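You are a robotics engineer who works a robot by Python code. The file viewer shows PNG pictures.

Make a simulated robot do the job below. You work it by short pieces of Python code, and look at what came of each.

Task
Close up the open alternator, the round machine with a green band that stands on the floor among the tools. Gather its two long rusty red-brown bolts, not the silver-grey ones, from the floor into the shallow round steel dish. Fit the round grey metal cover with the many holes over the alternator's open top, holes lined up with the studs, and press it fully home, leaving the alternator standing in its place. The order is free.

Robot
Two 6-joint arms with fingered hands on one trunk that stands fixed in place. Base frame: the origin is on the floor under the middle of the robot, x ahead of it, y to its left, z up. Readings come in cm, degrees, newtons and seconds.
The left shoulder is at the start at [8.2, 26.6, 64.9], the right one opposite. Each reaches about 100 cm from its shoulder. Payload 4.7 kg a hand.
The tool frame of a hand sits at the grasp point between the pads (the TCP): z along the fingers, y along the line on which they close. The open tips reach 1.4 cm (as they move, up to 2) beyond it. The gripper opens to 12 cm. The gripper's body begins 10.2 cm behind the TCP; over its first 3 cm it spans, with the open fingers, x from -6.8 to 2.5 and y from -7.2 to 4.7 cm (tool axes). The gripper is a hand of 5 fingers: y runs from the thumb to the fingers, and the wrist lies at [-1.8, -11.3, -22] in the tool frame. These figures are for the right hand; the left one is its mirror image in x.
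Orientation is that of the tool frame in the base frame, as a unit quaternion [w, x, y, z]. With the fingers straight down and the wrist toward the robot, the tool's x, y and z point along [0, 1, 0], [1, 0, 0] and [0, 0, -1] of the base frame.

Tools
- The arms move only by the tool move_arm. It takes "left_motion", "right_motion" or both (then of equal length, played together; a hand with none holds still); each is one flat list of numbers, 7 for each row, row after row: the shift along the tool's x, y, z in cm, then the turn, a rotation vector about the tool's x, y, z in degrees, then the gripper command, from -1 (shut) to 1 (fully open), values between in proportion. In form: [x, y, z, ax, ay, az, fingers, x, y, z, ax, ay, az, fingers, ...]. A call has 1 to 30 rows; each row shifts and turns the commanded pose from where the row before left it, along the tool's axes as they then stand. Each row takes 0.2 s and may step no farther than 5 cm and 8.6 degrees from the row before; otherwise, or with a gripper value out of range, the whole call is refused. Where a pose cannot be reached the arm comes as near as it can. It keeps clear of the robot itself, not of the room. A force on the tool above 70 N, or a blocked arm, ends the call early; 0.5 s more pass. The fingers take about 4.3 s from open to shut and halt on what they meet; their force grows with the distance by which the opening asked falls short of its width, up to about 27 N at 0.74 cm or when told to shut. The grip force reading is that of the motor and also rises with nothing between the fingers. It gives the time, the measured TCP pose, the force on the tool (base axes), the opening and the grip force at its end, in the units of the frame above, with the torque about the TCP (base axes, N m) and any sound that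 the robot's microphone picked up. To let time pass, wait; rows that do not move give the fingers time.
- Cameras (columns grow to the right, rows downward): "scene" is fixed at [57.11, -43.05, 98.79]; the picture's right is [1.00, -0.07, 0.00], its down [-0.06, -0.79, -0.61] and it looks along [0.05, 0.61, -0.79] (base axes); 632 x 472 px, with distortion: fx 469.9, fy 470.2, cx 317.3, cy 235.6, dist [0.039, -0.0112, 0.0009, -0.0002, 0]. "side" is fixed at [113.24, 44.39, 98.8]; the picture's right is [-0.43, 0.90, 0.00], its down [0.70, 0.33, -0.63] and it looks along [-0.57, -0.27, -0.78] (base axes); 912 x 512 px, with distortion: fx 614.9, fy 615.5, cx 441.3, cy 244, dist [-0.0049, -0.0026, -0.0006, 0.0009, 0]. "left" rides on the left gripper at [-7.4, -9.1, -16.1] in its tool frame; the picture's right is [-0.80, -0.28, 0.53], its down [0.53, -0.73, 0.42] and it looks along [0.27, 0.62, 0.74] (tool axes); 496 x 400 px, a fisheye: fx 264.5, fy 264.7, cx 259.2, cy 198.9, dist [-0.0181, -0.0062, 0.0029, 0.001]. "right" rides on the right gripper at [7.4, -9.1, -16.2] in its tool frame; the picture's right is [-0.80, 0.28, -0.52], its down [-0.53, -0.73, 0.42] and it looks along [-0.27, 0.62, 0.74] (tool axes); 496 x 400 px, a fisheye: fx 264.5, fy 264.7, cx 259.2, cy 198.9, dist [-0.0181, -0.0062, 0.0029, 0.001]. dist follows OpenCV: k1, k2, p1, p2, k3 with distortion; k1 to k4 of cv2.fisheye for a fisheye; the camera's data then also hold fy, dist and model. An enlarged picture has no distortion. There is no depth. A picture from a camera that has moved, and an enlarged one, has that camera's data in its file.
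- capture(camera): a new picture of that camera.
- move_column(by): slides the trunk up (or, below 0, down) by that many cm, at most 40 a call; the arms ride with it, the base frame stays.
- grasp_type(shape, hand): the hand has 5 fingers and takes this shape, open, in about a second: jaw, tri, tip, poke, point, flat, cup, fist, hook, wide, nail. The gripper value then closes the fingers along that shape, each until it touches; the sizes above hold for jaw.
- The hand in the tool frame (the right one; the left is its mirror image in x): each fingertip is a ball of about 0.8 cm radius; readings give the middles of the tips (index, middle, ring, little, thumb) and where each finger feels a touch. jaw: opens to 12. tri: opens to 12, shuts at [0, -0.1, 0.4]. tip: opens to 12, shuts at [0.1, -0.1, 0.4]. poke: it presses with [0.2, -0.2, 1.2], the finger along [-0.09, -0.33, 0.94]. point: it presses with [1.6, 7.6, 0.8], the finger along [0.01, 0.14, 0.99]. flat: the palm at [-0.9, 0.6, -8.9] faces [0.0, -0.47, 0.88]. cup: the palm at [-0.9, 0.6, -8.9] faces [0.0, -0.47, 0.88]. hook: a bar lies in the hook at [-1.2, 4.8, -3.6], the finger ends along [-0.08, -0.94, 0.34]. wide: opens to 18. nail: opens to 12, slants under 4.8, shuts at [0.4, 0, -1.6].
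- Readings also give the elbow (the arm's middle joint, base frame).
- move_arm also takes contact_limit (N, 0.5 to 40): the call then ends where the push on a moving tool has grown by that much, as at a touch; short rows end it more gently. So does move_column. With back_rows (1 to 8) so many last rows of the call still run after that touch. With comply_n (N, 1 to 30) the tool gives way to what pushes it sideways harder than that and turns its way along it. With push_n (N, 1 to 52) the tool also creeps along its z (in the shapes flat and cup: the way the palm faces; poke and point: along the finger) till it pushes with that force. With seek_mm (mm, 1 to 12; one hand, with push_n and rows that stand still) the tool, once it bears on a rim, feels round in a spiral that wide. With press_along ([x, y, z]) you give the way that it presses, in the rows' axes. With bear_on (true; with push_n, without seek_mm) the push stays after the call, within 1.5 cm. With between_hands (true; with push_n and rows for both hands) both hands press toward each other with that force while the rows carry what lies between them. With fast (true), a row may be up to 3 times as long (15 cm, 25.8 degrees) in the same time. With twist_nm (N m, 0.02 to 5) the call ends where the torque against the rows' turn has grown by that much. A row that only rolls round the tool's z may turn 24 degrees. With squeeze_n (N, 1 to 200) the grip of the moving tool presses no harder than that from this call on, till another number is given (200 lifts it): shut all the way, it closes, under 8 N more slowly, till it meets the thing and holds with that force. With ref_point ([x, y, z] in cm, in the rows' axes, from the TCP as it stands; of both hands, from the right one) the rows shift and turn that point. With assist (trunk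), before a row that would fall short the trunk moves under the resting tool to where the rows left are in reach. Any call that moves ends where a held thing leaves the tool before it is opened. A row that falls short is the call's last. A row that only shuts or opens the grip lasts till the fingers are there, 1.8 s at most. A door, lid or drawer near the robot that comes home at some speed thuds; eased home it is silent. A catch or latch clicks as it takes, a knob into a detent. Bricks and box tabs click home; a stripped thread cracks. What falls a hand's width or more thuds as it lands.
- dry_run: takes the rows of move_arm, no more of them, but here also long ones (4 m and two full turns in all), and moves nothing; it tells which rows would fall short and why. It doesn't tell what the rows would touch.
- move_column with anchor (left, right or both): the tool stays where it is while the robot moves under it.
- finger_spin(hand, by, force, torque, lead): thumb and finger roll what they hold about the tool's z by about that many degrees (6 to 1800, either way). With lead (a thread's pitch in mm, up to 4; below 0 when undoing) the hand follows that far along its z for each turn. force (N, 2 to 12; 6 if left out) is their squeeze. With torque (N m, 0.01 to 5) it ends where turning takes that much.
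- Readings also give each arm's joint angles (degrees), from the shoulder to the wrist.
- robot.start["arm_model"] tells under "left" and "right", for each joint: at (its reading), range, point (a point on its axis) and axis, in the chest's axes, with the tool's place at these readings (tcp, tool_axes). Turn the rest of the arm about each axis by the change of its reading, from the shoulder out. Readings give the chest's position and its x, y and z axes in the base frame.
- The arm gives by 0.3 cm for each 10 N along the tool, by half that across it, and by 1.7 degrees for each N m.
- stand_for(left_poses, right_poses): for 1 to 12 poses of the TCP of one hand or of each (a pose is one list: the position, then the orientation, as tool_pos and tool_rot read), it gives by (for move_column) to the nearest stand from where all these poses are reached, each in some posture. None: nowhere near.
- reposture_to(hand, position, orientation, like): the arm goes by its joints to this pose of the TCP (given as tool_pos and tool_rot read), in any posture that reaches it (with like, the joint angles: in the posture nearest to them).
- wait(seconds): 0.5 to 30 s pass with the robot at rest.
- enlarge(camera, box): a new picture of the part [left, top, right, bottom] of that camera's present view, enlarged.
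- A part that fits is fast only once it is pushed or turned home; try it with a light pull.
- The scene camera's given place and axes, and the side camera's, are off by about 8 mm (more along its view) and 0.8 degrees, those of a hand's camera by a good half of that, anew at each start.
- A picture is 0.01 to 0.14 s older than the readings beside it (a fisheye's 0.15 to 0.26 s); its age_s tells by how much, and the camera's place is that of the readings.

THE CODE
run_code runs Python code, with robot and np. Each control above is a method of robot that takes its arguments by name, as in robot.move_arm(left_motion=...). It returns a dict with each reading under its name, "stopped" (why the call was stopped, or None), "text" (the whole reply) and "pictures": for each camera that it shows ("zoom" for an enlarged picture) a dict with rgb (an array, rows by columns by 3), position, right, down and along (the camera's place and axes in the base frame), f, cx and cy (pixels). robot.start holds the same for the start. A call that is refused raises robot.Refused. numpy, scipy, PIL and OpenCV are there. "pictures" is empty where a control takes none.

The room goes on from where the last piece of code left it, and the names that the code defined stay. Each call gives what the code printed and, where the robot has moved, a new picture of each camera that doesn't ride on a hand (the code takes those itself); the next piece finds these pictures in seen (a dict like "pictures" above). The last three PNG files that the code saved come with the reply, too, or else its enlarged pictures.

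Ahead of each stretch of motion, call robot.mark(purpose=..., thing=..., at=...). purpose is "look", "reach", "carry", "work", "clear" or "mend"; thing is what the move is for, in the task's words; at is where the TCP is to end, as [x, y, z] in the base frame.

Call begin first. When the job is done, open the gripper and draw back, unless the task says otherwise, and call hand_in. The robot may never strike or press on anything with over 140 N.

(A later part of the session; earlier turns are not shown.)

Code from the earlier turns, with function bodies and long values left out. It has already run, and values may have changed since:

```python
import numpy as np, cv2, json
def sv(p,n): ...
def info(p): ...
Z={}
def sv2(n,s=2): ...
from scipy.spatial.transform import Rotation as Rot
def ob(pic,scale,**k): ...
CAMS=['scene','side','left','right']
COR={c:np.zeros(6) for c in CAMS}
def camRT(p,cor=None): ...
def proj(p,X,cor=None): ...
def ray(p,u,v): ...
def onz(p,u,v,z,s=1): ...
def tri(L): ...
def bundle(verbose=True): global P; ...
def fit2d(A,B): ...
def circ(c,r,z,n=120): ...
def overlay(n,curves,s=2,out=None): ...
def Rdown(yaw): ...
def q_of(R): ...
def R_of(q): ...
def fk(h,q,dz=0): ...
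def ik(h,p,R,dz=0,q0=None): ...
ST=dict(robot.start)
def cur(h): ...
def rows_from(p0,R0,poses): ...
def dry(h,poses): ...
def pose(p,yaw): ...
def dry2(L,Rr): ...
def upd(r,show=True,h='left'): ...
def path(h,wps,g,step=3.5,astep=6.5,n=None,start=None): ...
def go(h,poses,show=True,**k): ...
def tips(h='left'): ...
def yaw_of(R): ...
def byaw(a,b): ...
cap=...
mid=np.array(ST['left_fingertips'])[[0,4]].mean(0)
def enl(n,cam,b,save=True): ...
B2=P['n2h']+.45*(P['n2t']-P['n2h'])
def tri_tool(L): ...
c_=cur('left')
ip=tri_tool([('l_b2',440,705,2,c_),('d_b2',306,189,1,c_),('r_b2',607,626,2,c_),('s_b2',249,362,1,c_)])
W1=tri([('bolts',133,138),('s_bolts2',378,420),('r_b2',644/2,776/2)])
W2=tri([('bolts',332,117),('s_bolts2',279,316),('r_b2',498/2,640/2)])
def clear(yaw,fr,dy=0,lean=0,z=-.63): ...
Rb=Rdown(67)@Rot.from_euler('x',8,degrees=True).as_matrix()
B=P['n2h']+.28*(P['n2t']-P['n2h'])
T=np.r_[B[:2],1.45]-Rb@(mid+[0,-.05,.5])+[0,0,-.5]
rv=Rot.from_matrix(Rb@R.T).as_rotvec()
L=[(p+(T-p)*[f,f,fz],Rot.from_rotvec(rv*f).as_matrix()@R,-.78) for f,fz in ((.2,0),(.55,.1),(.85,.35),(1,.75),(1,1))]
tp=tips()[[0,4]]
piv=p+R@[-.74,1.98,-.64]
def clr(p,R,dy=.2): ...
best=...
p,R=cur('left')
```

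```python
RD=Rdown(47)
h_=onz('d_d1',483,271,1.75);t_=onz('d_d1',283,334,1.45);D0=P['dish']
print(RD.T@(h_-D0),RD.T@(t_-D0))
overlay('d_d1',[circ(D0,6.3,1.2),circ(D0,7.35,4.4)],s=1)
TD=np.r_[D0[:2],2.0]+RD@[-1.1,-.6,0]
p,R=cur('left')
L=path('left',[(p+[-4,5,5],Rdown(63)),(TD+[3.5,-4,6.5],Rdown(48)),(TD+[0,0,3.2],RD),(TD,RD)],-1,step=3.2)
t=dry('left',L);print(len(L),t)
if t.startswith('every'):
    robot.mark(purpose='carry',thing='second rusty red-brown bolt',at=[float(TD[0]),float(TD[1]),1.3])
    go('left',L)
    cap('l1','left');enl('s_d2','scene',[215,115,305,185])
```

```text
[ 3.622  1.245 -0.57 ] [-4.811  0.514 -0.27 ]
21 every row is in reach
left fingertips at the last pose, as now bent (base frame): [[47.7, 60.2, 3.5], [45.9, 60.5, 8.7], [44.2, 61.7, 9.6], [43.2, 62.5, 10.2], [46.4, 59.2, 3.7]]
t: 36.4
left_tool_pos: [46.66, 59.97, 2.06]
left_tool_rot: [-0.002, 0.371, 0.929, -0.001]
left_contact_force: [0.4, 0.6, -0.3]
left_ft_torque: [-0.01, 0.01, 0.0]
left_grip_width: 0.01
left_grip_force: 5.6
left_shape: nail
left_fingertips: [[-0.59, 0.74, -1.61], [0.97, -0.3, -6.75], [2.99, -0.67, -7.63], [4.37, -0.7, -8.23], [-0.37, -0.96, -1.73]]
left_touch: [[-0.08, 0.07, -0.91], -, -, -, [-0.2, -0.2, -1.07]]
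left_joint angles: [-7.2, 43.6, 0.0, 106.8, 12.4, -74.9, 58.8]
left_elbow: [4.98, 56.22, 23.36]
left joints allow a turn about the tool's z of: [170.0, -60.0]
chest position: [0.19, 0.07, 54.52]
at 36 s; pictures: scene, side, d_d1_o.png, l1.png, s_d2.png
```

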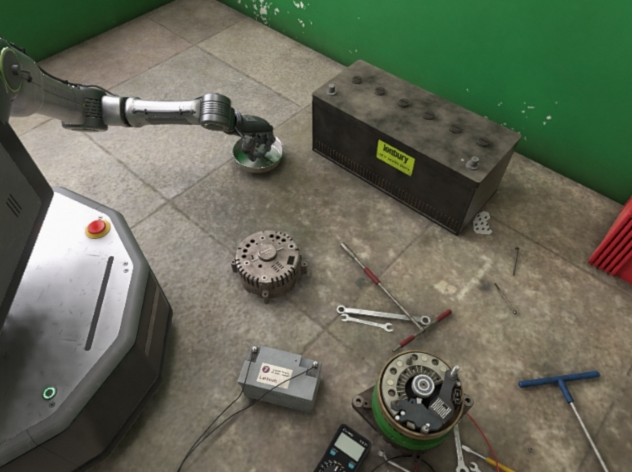

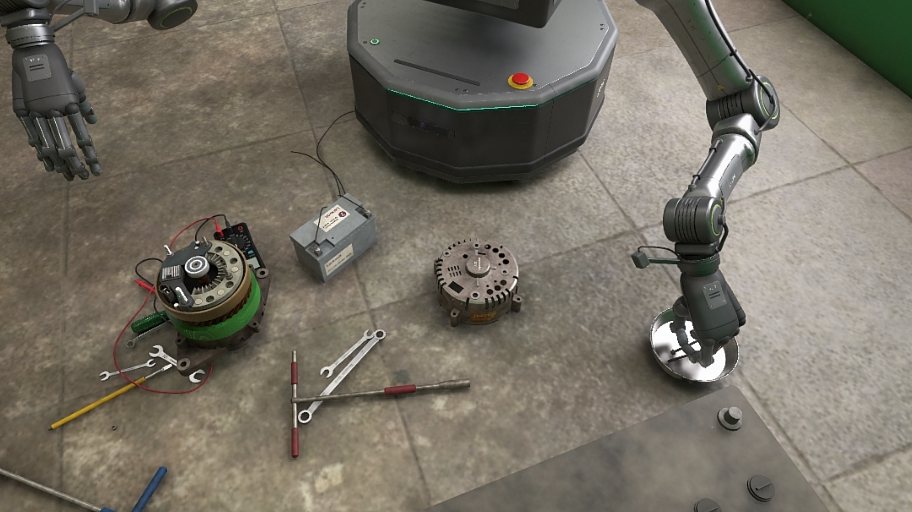

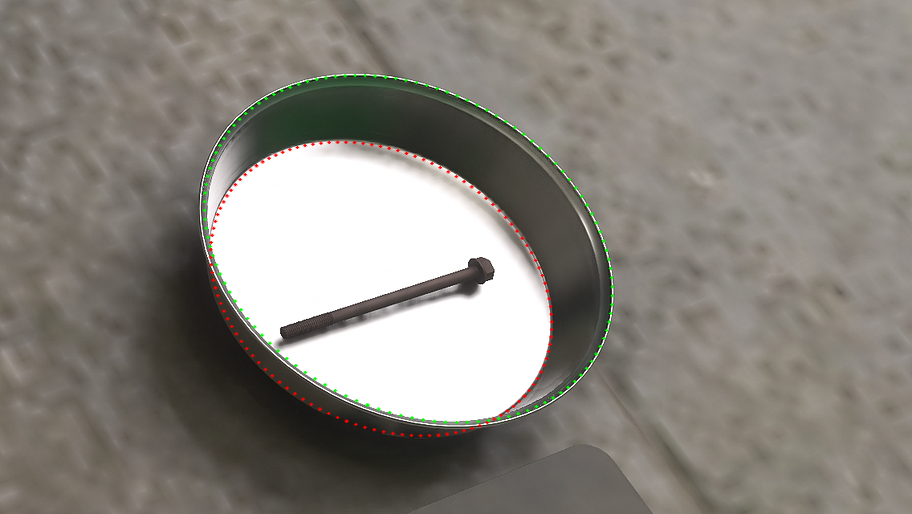

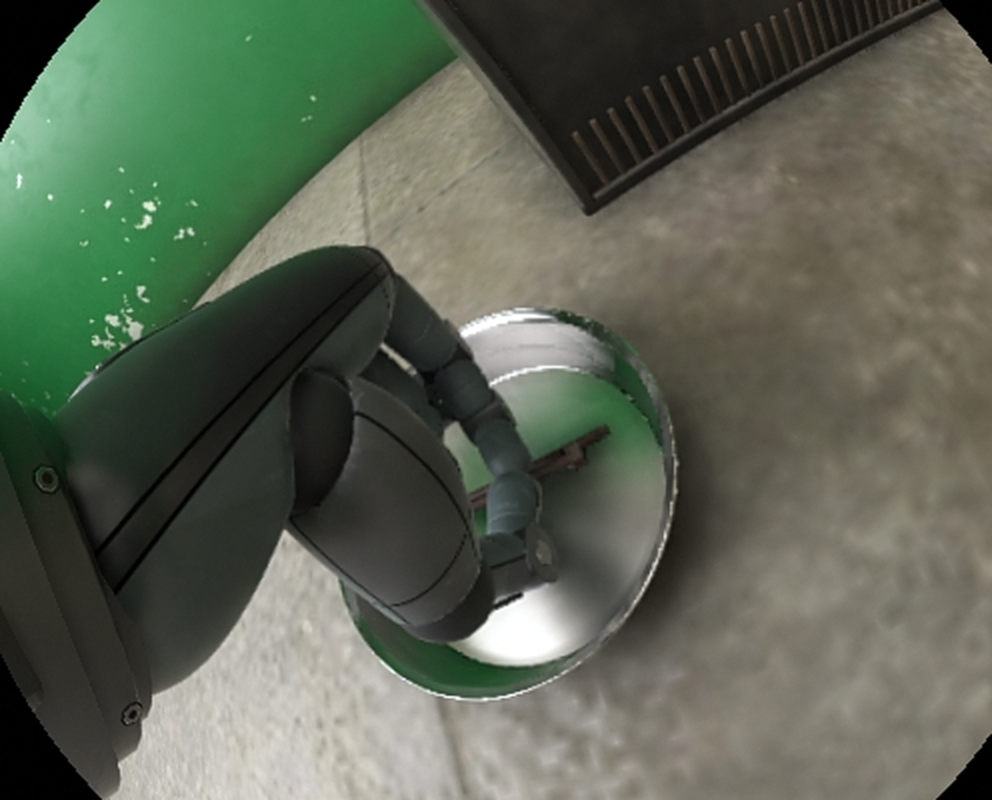

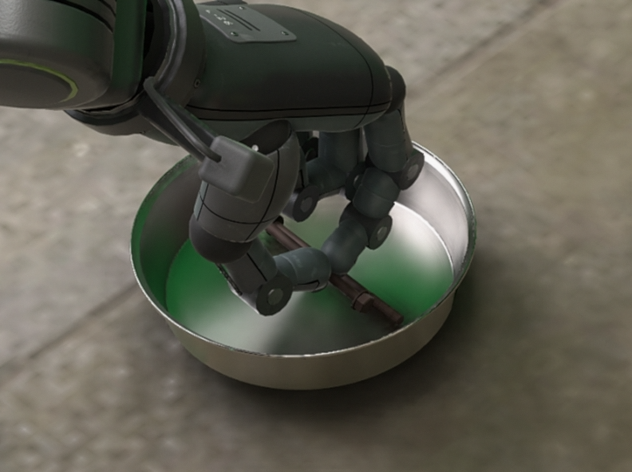

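```python
upd(robot.move_arm(left_motion=[0,0,.4,0,0,0,-1, 0,0,.25,0,0,0,-1, 0,0,.15,0,0,0,-1],contact_limit=2.5))
robot.mark(purpose='clear',thing='second rusty red-brown bolt',at=[46.7,60.0,6.0])
upd(robot.move_arm(left_motion=[0,0,0,0,0,0,-.76]))
enl('s_d2','scene',[215,115,305,185]);sv2('s_cov2')
th,R2,t2,res=fit2d([P['w'+k] for k in 'ABCD'],[P['s'+k] for k in 'ABCD']);ac=P['shaft'][:2];cc=R2.T@(ac-t2);print(th,cc,ac,res)
p,R=cur('left')
for yaw in [-62,-66,-70]:
    RC=Rdown(yaw)
    L=path('left',[(p+[0,0,4],R),(p+[4,-6,11],Rdown(25)),([54,36,16],Rdown(-35)),([*cc,14],RC)],1)
    print(yaw,len(L),dry('left',L+[([*cc,z],RC,1) for z in (8,6,5,4,3)]).split('\n')[0])
q=np.array(ST['left_joint angles'])
for pp,RR,_ in L:
    q,e,pts=ik('left',pp,RR,-10,q);print(pp.round(1),q.round(),pts[3].round())
```

```text
t: 37.4
left_tool_pos: [46.86, 59.96, 1.32]
left_tool_rot: [-0.002, 0.368, 0.93, 0.0]
left_contact_force: [-0.4, -0.2, 2.2]
left_ft_torque: [0.01, -0.05, 0.01]
left_grip_width: 0.01
left_grip_force: 5.9
left_shape: nail
left_fingertips: [[-0.59, 0.74, -1.61], [0.97, -0.3, -6.75], [2.99, -0.67, -7.63], [4.37, -0.7, -8.23], [-0.37, -0.96, -1.73]]
left_touch: [[-0.35, 0.26, -0.96], -, -, -, [-0.17, -0.2, -1.14]]
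left_joint angles: [-7.2, 42.8, 0.0, 105.9, 11.7, -74.0, 58.4]
left_elbow: [5.28, 55.57, 23.02]
left joints allow a turn about the tool's z of: [170.0, -60.0]
chest position: [0.19, 0.06, 54.52]
t: 39.0
left_tool_pos: [46.88, 59.96, 1.34]
left_tool_rot: [-0.002, 0.37, 0.929, 0.001]
left_contact_force: [0.8, 0.4, 3.3]
left_mean force: [-0.04, -0.27, 1.78]
left_ft_torque: [0.02, -0.04, -0.03]
left_grip_width: 1.94
left_grip_force: 0.0
left_shape: nail
left_fingertips: [[-0.33, 1.97, -1.54], [1.01, -0.51, -5.7], [3.03, -0.78, -6.82], [4.35, -0.99, -7.44], [-0.24, -1.72, -1.66]]
left_touch: [[-0.71, 1.86, -0.73], -, -, -, -]
left_joint angles: [-7.2, 42.8, 0.0, 105.9, 11.7, -74.0, 58.4]
left_elbow: [5.28, 55.57, 23.02]
left joints allow a turn about the tool's z of: [170.0, -60.0]
chest position: [0.18, 0.06, 54.52]
-0.29485668851831176 [49.476 21.314] [ 76.979 -16.036] [[ 0.046 -0.005]
 [-0.001 -0.004]
 [-0.005  0.013]
 [-0.04  -0.004]]
-62 22 left hand would fall short: row 27 (row 27: the arm would meet the robot's body; short by 1.3 cm and 0.0 degrees; the last pose is in reach with the trunk moved by 20.0 cm; with assist the robot looks for a place from which the rows are in reach)
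-66 22 every row is in reach
-70 23 every row is in reach
[46.9 60.   2.5] [ -7.  44.   0. 107.  12. -76.  59.] [ 5. 56. 24.]
[46.9 60.   4.7] [ -7.  46.   0. 110.  14. -78.  60.] [ 5. 58. 25.]
[47.3 59.5  7.3] [ -6.  49.   0. 113.  17. -80.  60.] [ 6. 59. 26.]
[48.6 57.8  9.6] [ -5.  50.   0. 115.  21. -81.  56.] [ 7. 60. 27.]
[50.1 55.6 11.5] [ -3.  51.   0. 117.  25. -80.  50.] [ 8. 60. 28.]
[51.  53.6 12.5] [ -2.  51.   0. 118.  28. -79.  44.] [ 9. 60. 28.]
[51.5 51.9 13.1] [ -1.  51.   0. 118.  31. -78.  39.] [10. 60. 28.]
[52.  50.2 13.7] [  0.  50.   0. 119.  34. -77.  34.] [10. 60. 27.]
[52.4 48.5 14.3] [  1.  50.   0. 119.  37. -77.  28.] [11. 59. 27.]
[52.8 46.8 14.7] [  3.  49.   0. 119.  40. -77.  23.] [12. 59. 27.]
[53.2 45.1 15.1] [  4.  48.   0. 119.  43. -77.  17.] [13. 59. 26.]
[53.5 43.3 15.5] [  5.  47.   0. 119.  46. -78.  11.] [14. 58. 26.]
[53.7 41.4 15.7] [  7.  46.   0. 119.  48. -79.   6.] [15. 57. 25.]
[53.9 39.5 15.9] [  8.  44.   0. 119.  51. -81.  -0.] [16. 56. 25.]
[54.  37.5 16. ] [ 10.  42.   0. 118.  53. -83.  -6.] [17. 55. 24.]
[54.  35.4 16. ] [ 12.  39.   0. 118.  55. -85. -11.] [19. 53. 23.]
[53.7 33.1 15.9] [ 13.  36.   0. 118.  56. -88. -16.] [20. 51. 22.]
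[53.1 30.7 15.6] [ 14.  33.   0. 118.  56. -92. -21.] [20. 49. 21.]
[52.2 28.1 15.3] [ 14.  29.   0. 119.  57. -95. -26.] [21. 47. 19.]
[51.2 25.5 14.8] [ 15.  25.   0. 119.  56. -99. -30.] [22. 44. 18.]
[50.4 23.4 14.4] [  15.   21.    0.  120.   55. -103.  -34.] [22. 41. 17.]
[49.8 22.  14.2] [  15.   19.    0.  120.   55. -105.  -37.] [22. 40. 16.]
[49.5 21.3 14. ] [  15.   17.    0.  120.   54. -106.  -38.] [22. 39. 16.]
at 40 s; pictures: scene, side, s_d2.png, s_cov2.png
```

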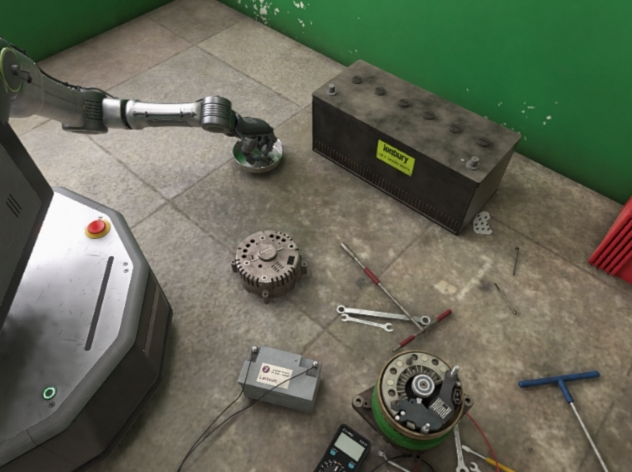

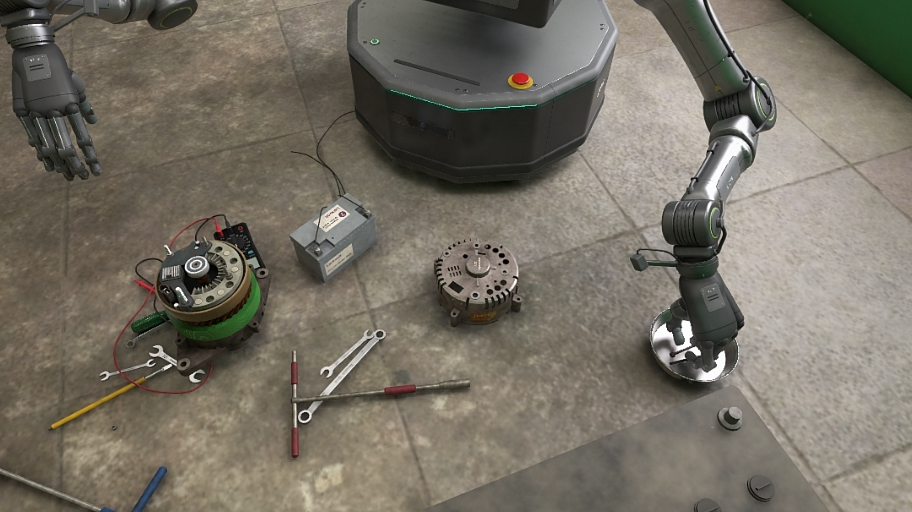

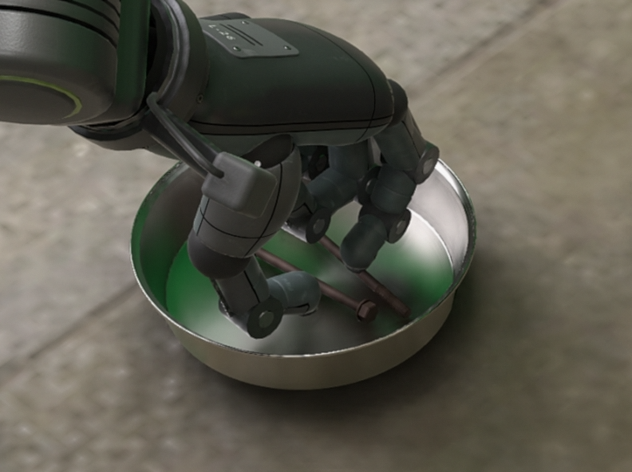

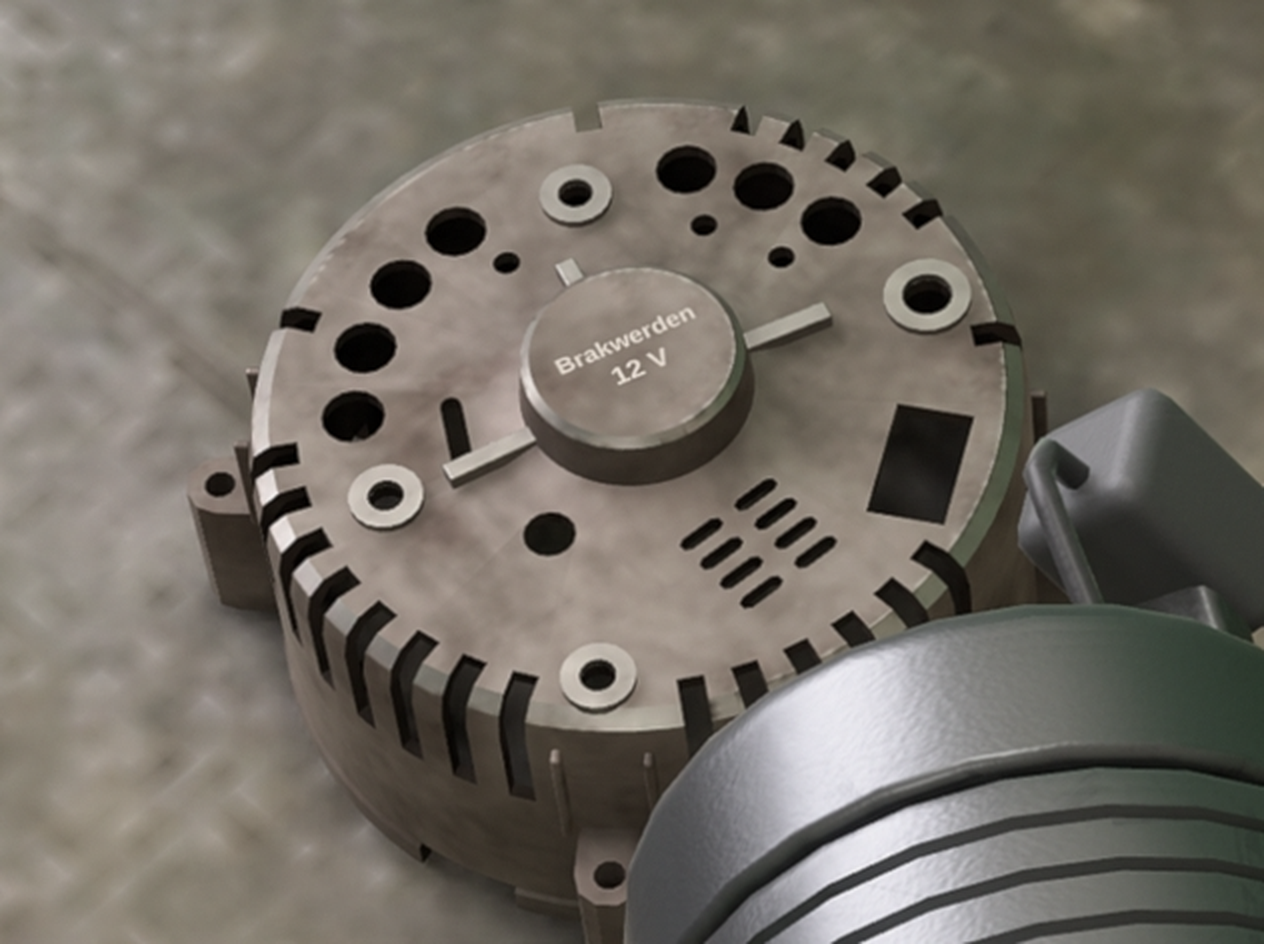

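```python
ob('s_cov2',2,wA=(927,294),wB=(598,676),wC=(386,495),wD=(575,193),h1=(353,416),h2=(365,347),h3=(401,284),h4=(455,231),h5=(549,534),h6=(686,169),h7=(763,186),h8=(830,220),c3=(219,484))
YC=-65;RC=Rdown(YC)
TC=np.r_[cc,11.5]-RC@[.3,0,0]
p,R=cur('left')
L=path('left',[(p+[0,0,4],R),(p+[4,-6,10],Rdown(25)),([53,36,14.5],Rdown(-35)),(TC,RC)],lambda i,n:-.76 if i<2 else 1)
t=dry('left',L);print(t)
if t.startswith('every'):
    robot.mark(purpose='reach',thing='round grey metal cover',at=[float(TC[0]),float(TC[1]),4.5])
    go('left',L,squeeze_n=200,show=False)
    upd(robot.grasp_type(shape='wide',hand='left'));print(tips())
    cap('l1','left');enl('s_h','scene',[200,150,330,305]);sv2('s_h');enl('d_h','side',[400,170,580,330])
```

```text
every row is in reach
left fingertips at the last pose, as now bent (base frame): [[49.6, 19.8, 12.9], [49.9, 22.2, 17.2], [51.6, 23.3, 18.1], [52.7, 24.1, 18.8], [48.3, 22.6, 13.0]]
t: 45.4
left_tool_pos: [49.24, 21.17, 11.47]
left_tool_rot: [0.002, 0.976, 0.219, 0.001]
left_contact_force: [0.0, -0.5, -0.1]
left_ft_torque: [-0.02, -0.01, -0.02]
left_grip_width: 17.73
left_grip_force: 0.1
left_shape: wide
left_fingertips: [[-0.64, 9.59, -1.75], [1.22, 9.29, -1.55], [3.25, 9.26, -1.85], [5.5, 8.48, -3.74], [0.02, -9.9, -1.89]]
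left_joint angles: [12.0, 15.7, 0.0, 119.9, 49.4, -102.3, -37.5]
left_elbow: [19.45, 37.63, 15.17]
chest position: [0.27, -0.1, 54.45]
[[52.754 12.232 13.261]
 [54.308 13.297 13.062]
 [56.13  14.193 13.364]
 [57.825 15.866 15.253]
 [45.023 30.136 13.317]]
at 45 s; pictures: scene, side, l1.png, s_h.png, d_h.png
```

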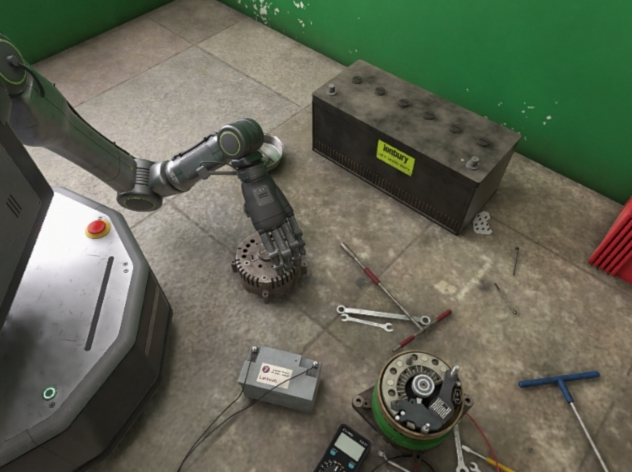

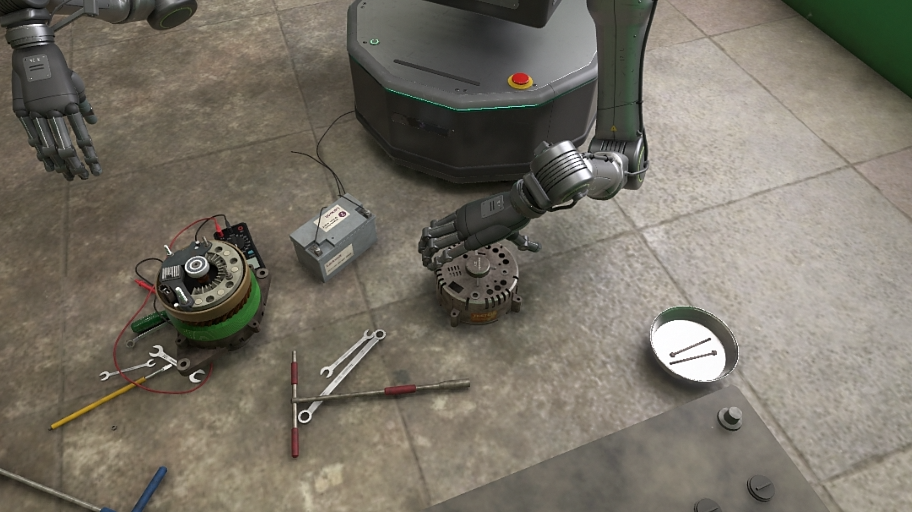

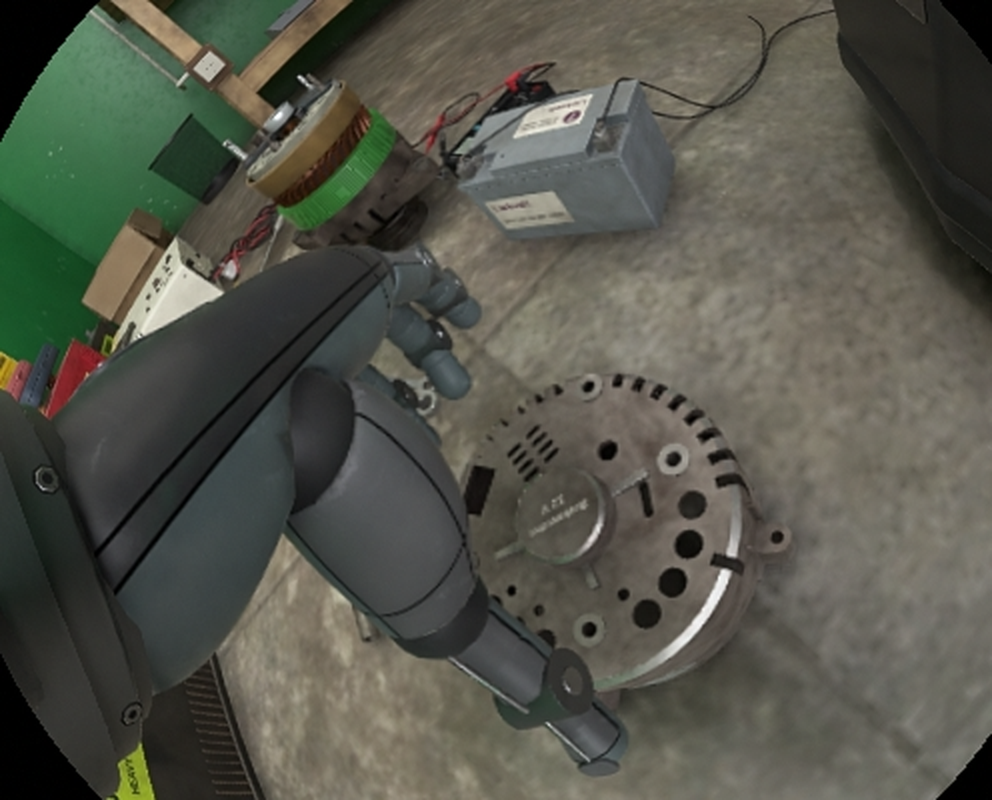

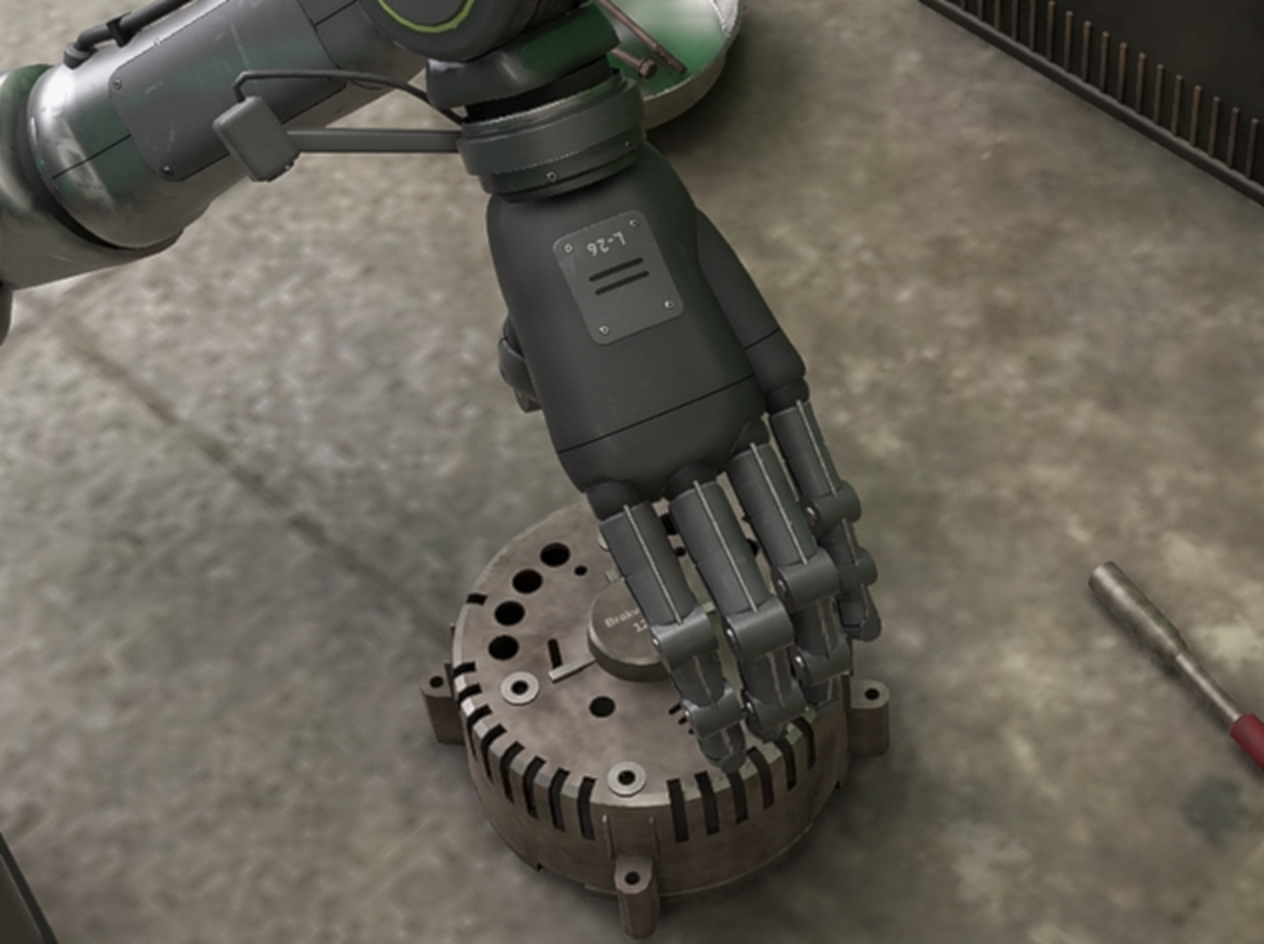

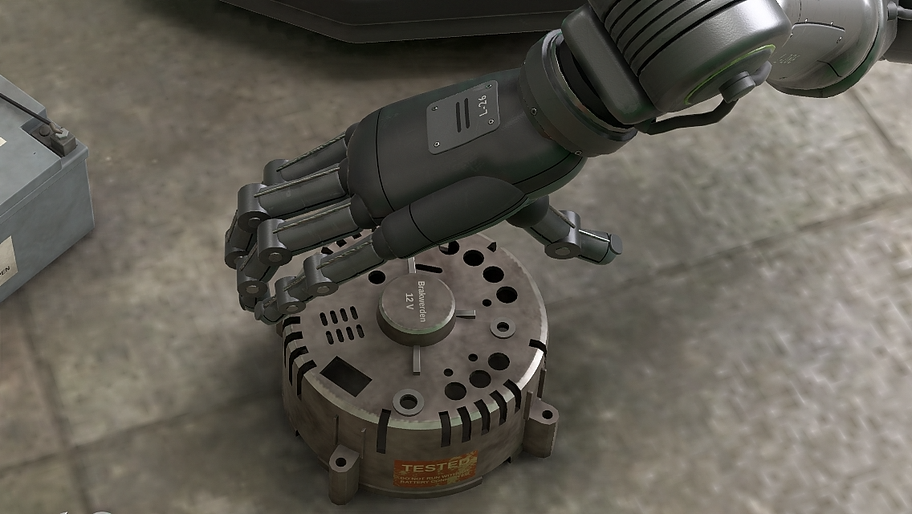

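```python
enl('l_c2','left',[225,175,405,355]);sv2('l_c2')
enl('l_alt','left',[105,25,235,135]);sv2('l_alt')
enl('d_h2','side',[490,215,560,275])
def on_toolx(n,u,v,x,s=1,pr=None):
    p,R=pr or cur('left');T,d=ray(n,(u+.5)/s-.5,(v+.5)/s-.5);T=R.T@(T-p);d=R.T@d;return T+d*(x-T[0])/d[0]
print('IP',on_toolx('d_h',562,251,1.0),'tip',on_toolx('d_h',603,250,0),'MCP',on_toolx('d_h',527,208,0))
p0=(np.array([58.46,40.15,47.15]),R_of([0.0,0.706,0.708,-0.001]))
print('jaw: IP',on_toolx('hL',251,535,-1,2,p0),'tip',on_toolx('hL',230,630,0,2,p0),'MCP',on_toolx('hL',310,305,0,2,p0))
print('jaw index',[on_toolx('hL',u,v,x,2,p0).round(2) for u,v,x in [(795,130,-.7),(890,432,-1.6),(942,572,-1.6),(968,637,-.7)]])
def fish_ray(n,u,v):
    p=Z[n];K=np.array([[p['f'],0,p['cx']],[0,p['fy'],p['cy']],[0,0,1]]);x=cv2.fisheye.undistortPoints(np.array([[[u,v]]],float),K,np.array(p['dist']))[0,0]
    R,T=camRT(p);d=R@np.r_[x,1];return T,d/np.linalg.norm(d)
p,R=cur('left')
for nm,u,v,x in [('IP',572,684,-1),('MCP',437,607,0),('tip',597,742,0)]:
    T,d=fish_ray('l1',u/2,v/2);T=R.T@(T-p);d=R.T@d;print(nm,[(T+d*(xx-T[0])/d[0]).round(2) for xx in (x-.5,x,x+.5,x+1)])
```

```text
IP [ 1.    -7.682 -2.711] tip [  0.    -10.161  -1.522] MCP [ 0.    -5.631 -5.19 ]
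jaw: IP [-1.    -6.17  -2.146] tip [-0.    -6.786  0.338] MCP [ 0.    -4.826 -5.84 ]
jaw index [array([-0.7 ,  3.58, -9.04]), array([-1.6 ,  5.18, -4.07]), array([-1.6 ,  6.16, -1.35]), array([-0.7 ,  6.74,  0.54])]
IP [array([-1.5 , -7.95, -5.21]), array([-1.  , -7.81, -4.16]), array([-0.5 , -7.66, -3.11]), array([ 0.  , -7.52, -2.06])]
MCP [array([-0.5 , -5.86, -7.96]), array([ 0.  , -5.57, -7.3 ]), array([ 0.5 , -5.28, -6.64]), array([ 1.  , -5.  , -5.97])]
tip [array([-0.5 , -9.45, -2.88]), array([ 0.  , -9.45, -1.81]), array([ 0.5 , -9.45, -0.74]), array([ 1.  , -9.45,  0.33])]
at 45 s; pictures: l_c2.png, l_alt.png, d_h2.png
```

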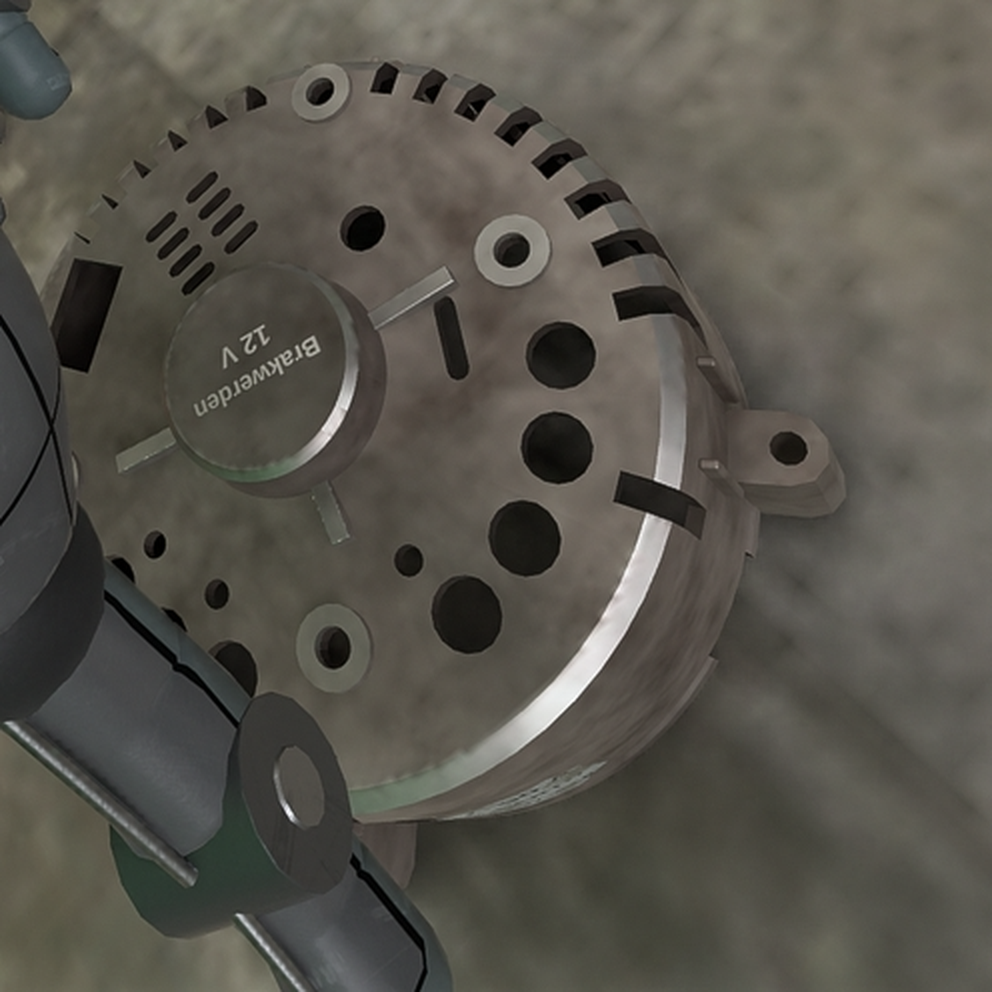

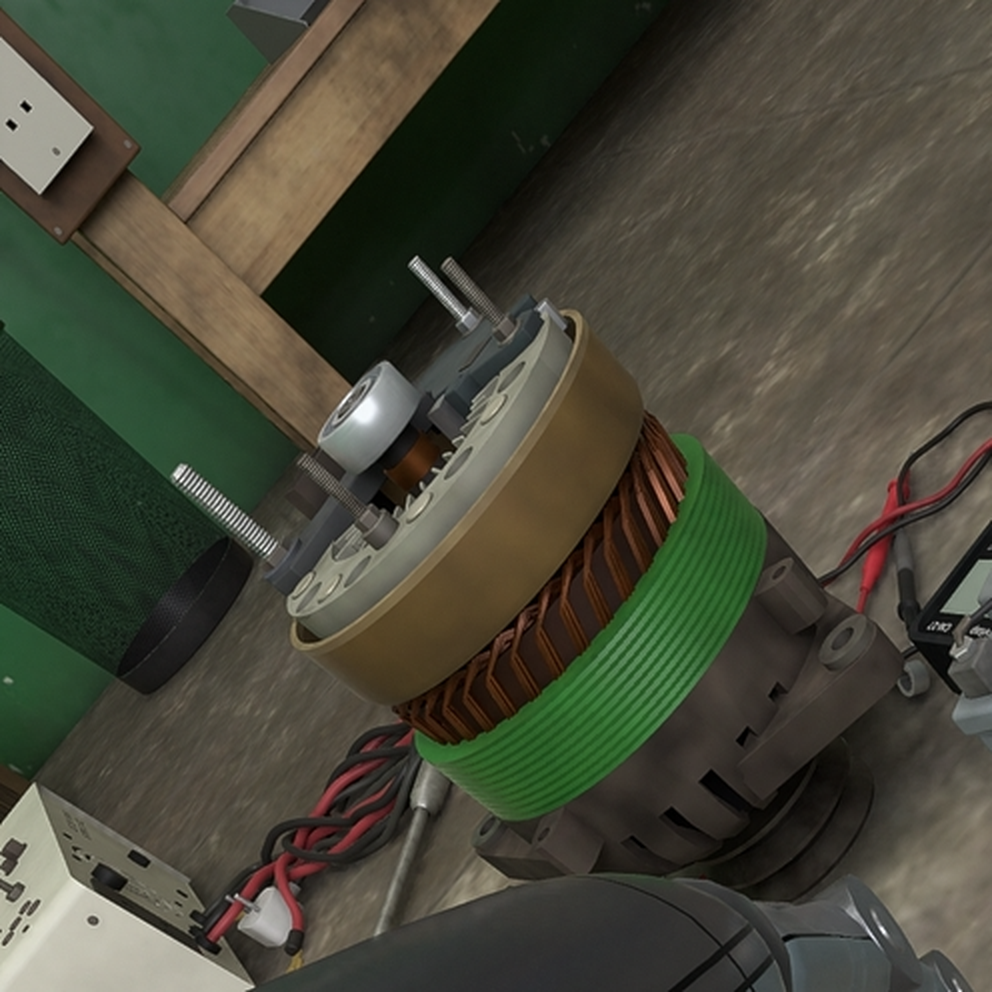

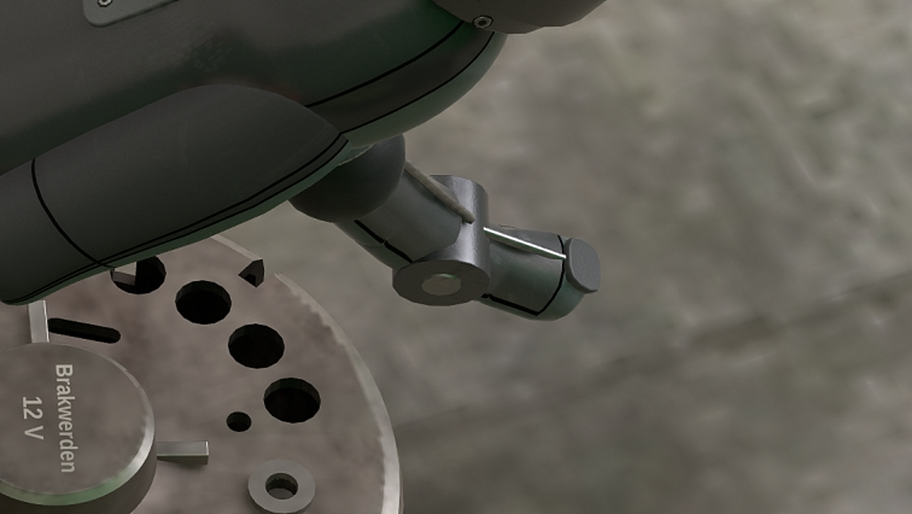

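```python
ob('l_c2',2,wB=(320,91),wC=(511,250),wD=(333,647),h1=(561,355),h2=(557,447),h3=(524,538),h4=(466,614),h5=(363,228),c3=(788,448))
ob('l_alt',2,sA=(179,471),sB=(414,261),sC=(447,263),sD=(302,460),e1=(778,575),E1=(843,640))
ob('s_h',2,c1=(872,694),c4=(632,878));ob('s_cov2',2,c4=(609,875))
# rib end top corners
ob('l_c2',2,rb1=(446,266),rb2=(453,281));ob('s_cov2',2,rb1=(450,479),rb2=(442,463))
ob('l_c2',2,rb3=(346,537));ob('s_cov2',2,rb3=(555,265))
ob('l_c2',2,txt=(225,354));ob('s_cov2',2,txt=(658,359))
bundle(False);print({c:COR[c].round(2) for c in CAMS})
th,R2,t2,res=fit2d([P['w'+k] for k in 'ABCD'],[P['s'+k] for k in 'ABCD']);ac=P['shaft'][:2];cc=R2.T@(ac-t2);print(th,cc,ac,res)
for k in ['rb1','rb2','rb3','txt','h1','h4','h5','h8','wA','wB','wC','wD','c1','c2','c3']: d=P[k][:2]-cc;print(k,np.hypot(*d).round(2),np.degrees(np.arctan2(d[1],d[0])).round(1),P[k][2].round(2))
zt=np.mean([P[k][2] for k in ['h1','h4','h5','h8']])
cv=[circ(cc,2.2,zt),circ(cc,2.1,zt+1.0),circ(cc,1.9,zt+1.2)]
overlay('l_c2',cv,s=3);overlay('s_cov2',cv)
enl('r_c2','right',[15,10,95,80]);overlay('r_c2',cv,s=3)
for yaw in [-40,-44,-48,-52,-82,-86]:
    print(yaw,dry('left',[([*cc,z],Rdown(yaw),1) for z in (11.5,10,8.6,8.2)]).split('\n')[0][:150],[ (lambda r:(r[0].round(),round(r[1],2)))(ik('left',np.r_[ac,21],Rdown(yaw),dz)) for dz in (-10,-12)])
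```

```text
{'scene': array([ 0.61, -0.49,  0.08, -0.89, -0.62, -0.76]), 'side': array([-0.24,  0.12,  0.14, -0.04, -0.02,  0.41]), 'left': array([-0.24,  0.5 , -0.12, -0.14,  0.05,  0.55]), 'right': array([ 0.41,  0.11,  1.03, -0.22, -0.12,  0.5 ])}
-0.26438987331822184 [49.518 21.335] [ 76.979 -16.035] [[ 0.024  0.002]
 [-0.003  0.004]
 [-0.002  0.009]
 [-0.018 -0.015]]
rb1 4.08 -149.9 7.74
rb2 4.06 -155.1 7.81
rb3 3.31 118.5 7.81
txt 0.62 -27.8 8.94
h1 5.53 -177.6 7.39
h4 5.51 131.3 7.39
h5 3.59 -117.6 7.39
h8 5.53 46.4 7.33
wA 6.02 18.9 7.53
wB 6.58 -95.9 7.57
wC 5.29 -154.8 7.6
wD 4.97 104.7 7.59
c1 8.69 -5.0 3.76
c2 8.71 85.0 3.74
c3 8.68 175.0 3.83
-40 left hand would fall short: row 2, 3, 4 (row 2: the arm would meet the robot's body; short by 1.5 cm and 3.0 degrees; the last pose is in reach with t [(array([ 61., -17.,   0.,  53.,   6., -74., -11.]), np.float64(0.0)), (array([ 62., -16.,   0.,  55.,   7., -76., -10.]), np.float64(0.0))]
-44 left hand would fall short: row 2, 3, 4 (row 2: the arm would meet the robot's body; short by 0.9 cm and 0.0 degrees; the last pose is in reach with t [(array([ 62., -16.,   0.,  52.,  10., -74., -15.]), np.float64(0.0)), (array([ 63., -16.,   0.,  54.,  10., -76., -14.]), np.float64(0.0))]
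-48 left hand would fall short: row 3, 4 (row 3: the arm would meet the robot's body; short by 0.8 cm and 0.0 degrees; the last pose is in reach with the  [(array([ 62., -15.,   0.,  51.,  13., -73., -19.]), np.float64(0.0)), (array([ 64., -15.,   0.,  52.,  13., -76., -18.]), np.float64(0.0))]
-52 every row is in reach [(array([ 63., -14.,   0.,  49.,  16., -73., -24.]), np.float64(0.0)), (array([ 64., -14.,   0.,  50.,  17., -76., -23.]), np.float64(0.0))]
-82 every row is in reach [(array([ 82.,  -9.,   0.,  10.,  45., -66., -65.]), np.float64(0.08)), (array([ 80.,  -9.,   0.,  18.,  43., -71., -61.]), np.float64(0.0))]
-86 every row is in reach [(array([ 82.,  -9.,   0.,  10.,  46., -68., -69.]), np.float64(0.56)), (array([ 84.,  -8.,   0.,  10.,  47., -69., -68.]), np.float64(0.34))]
at 45 s; pictures: scene, side, s_cov2_o.png, r_c2.png, r_c2_o.png
```

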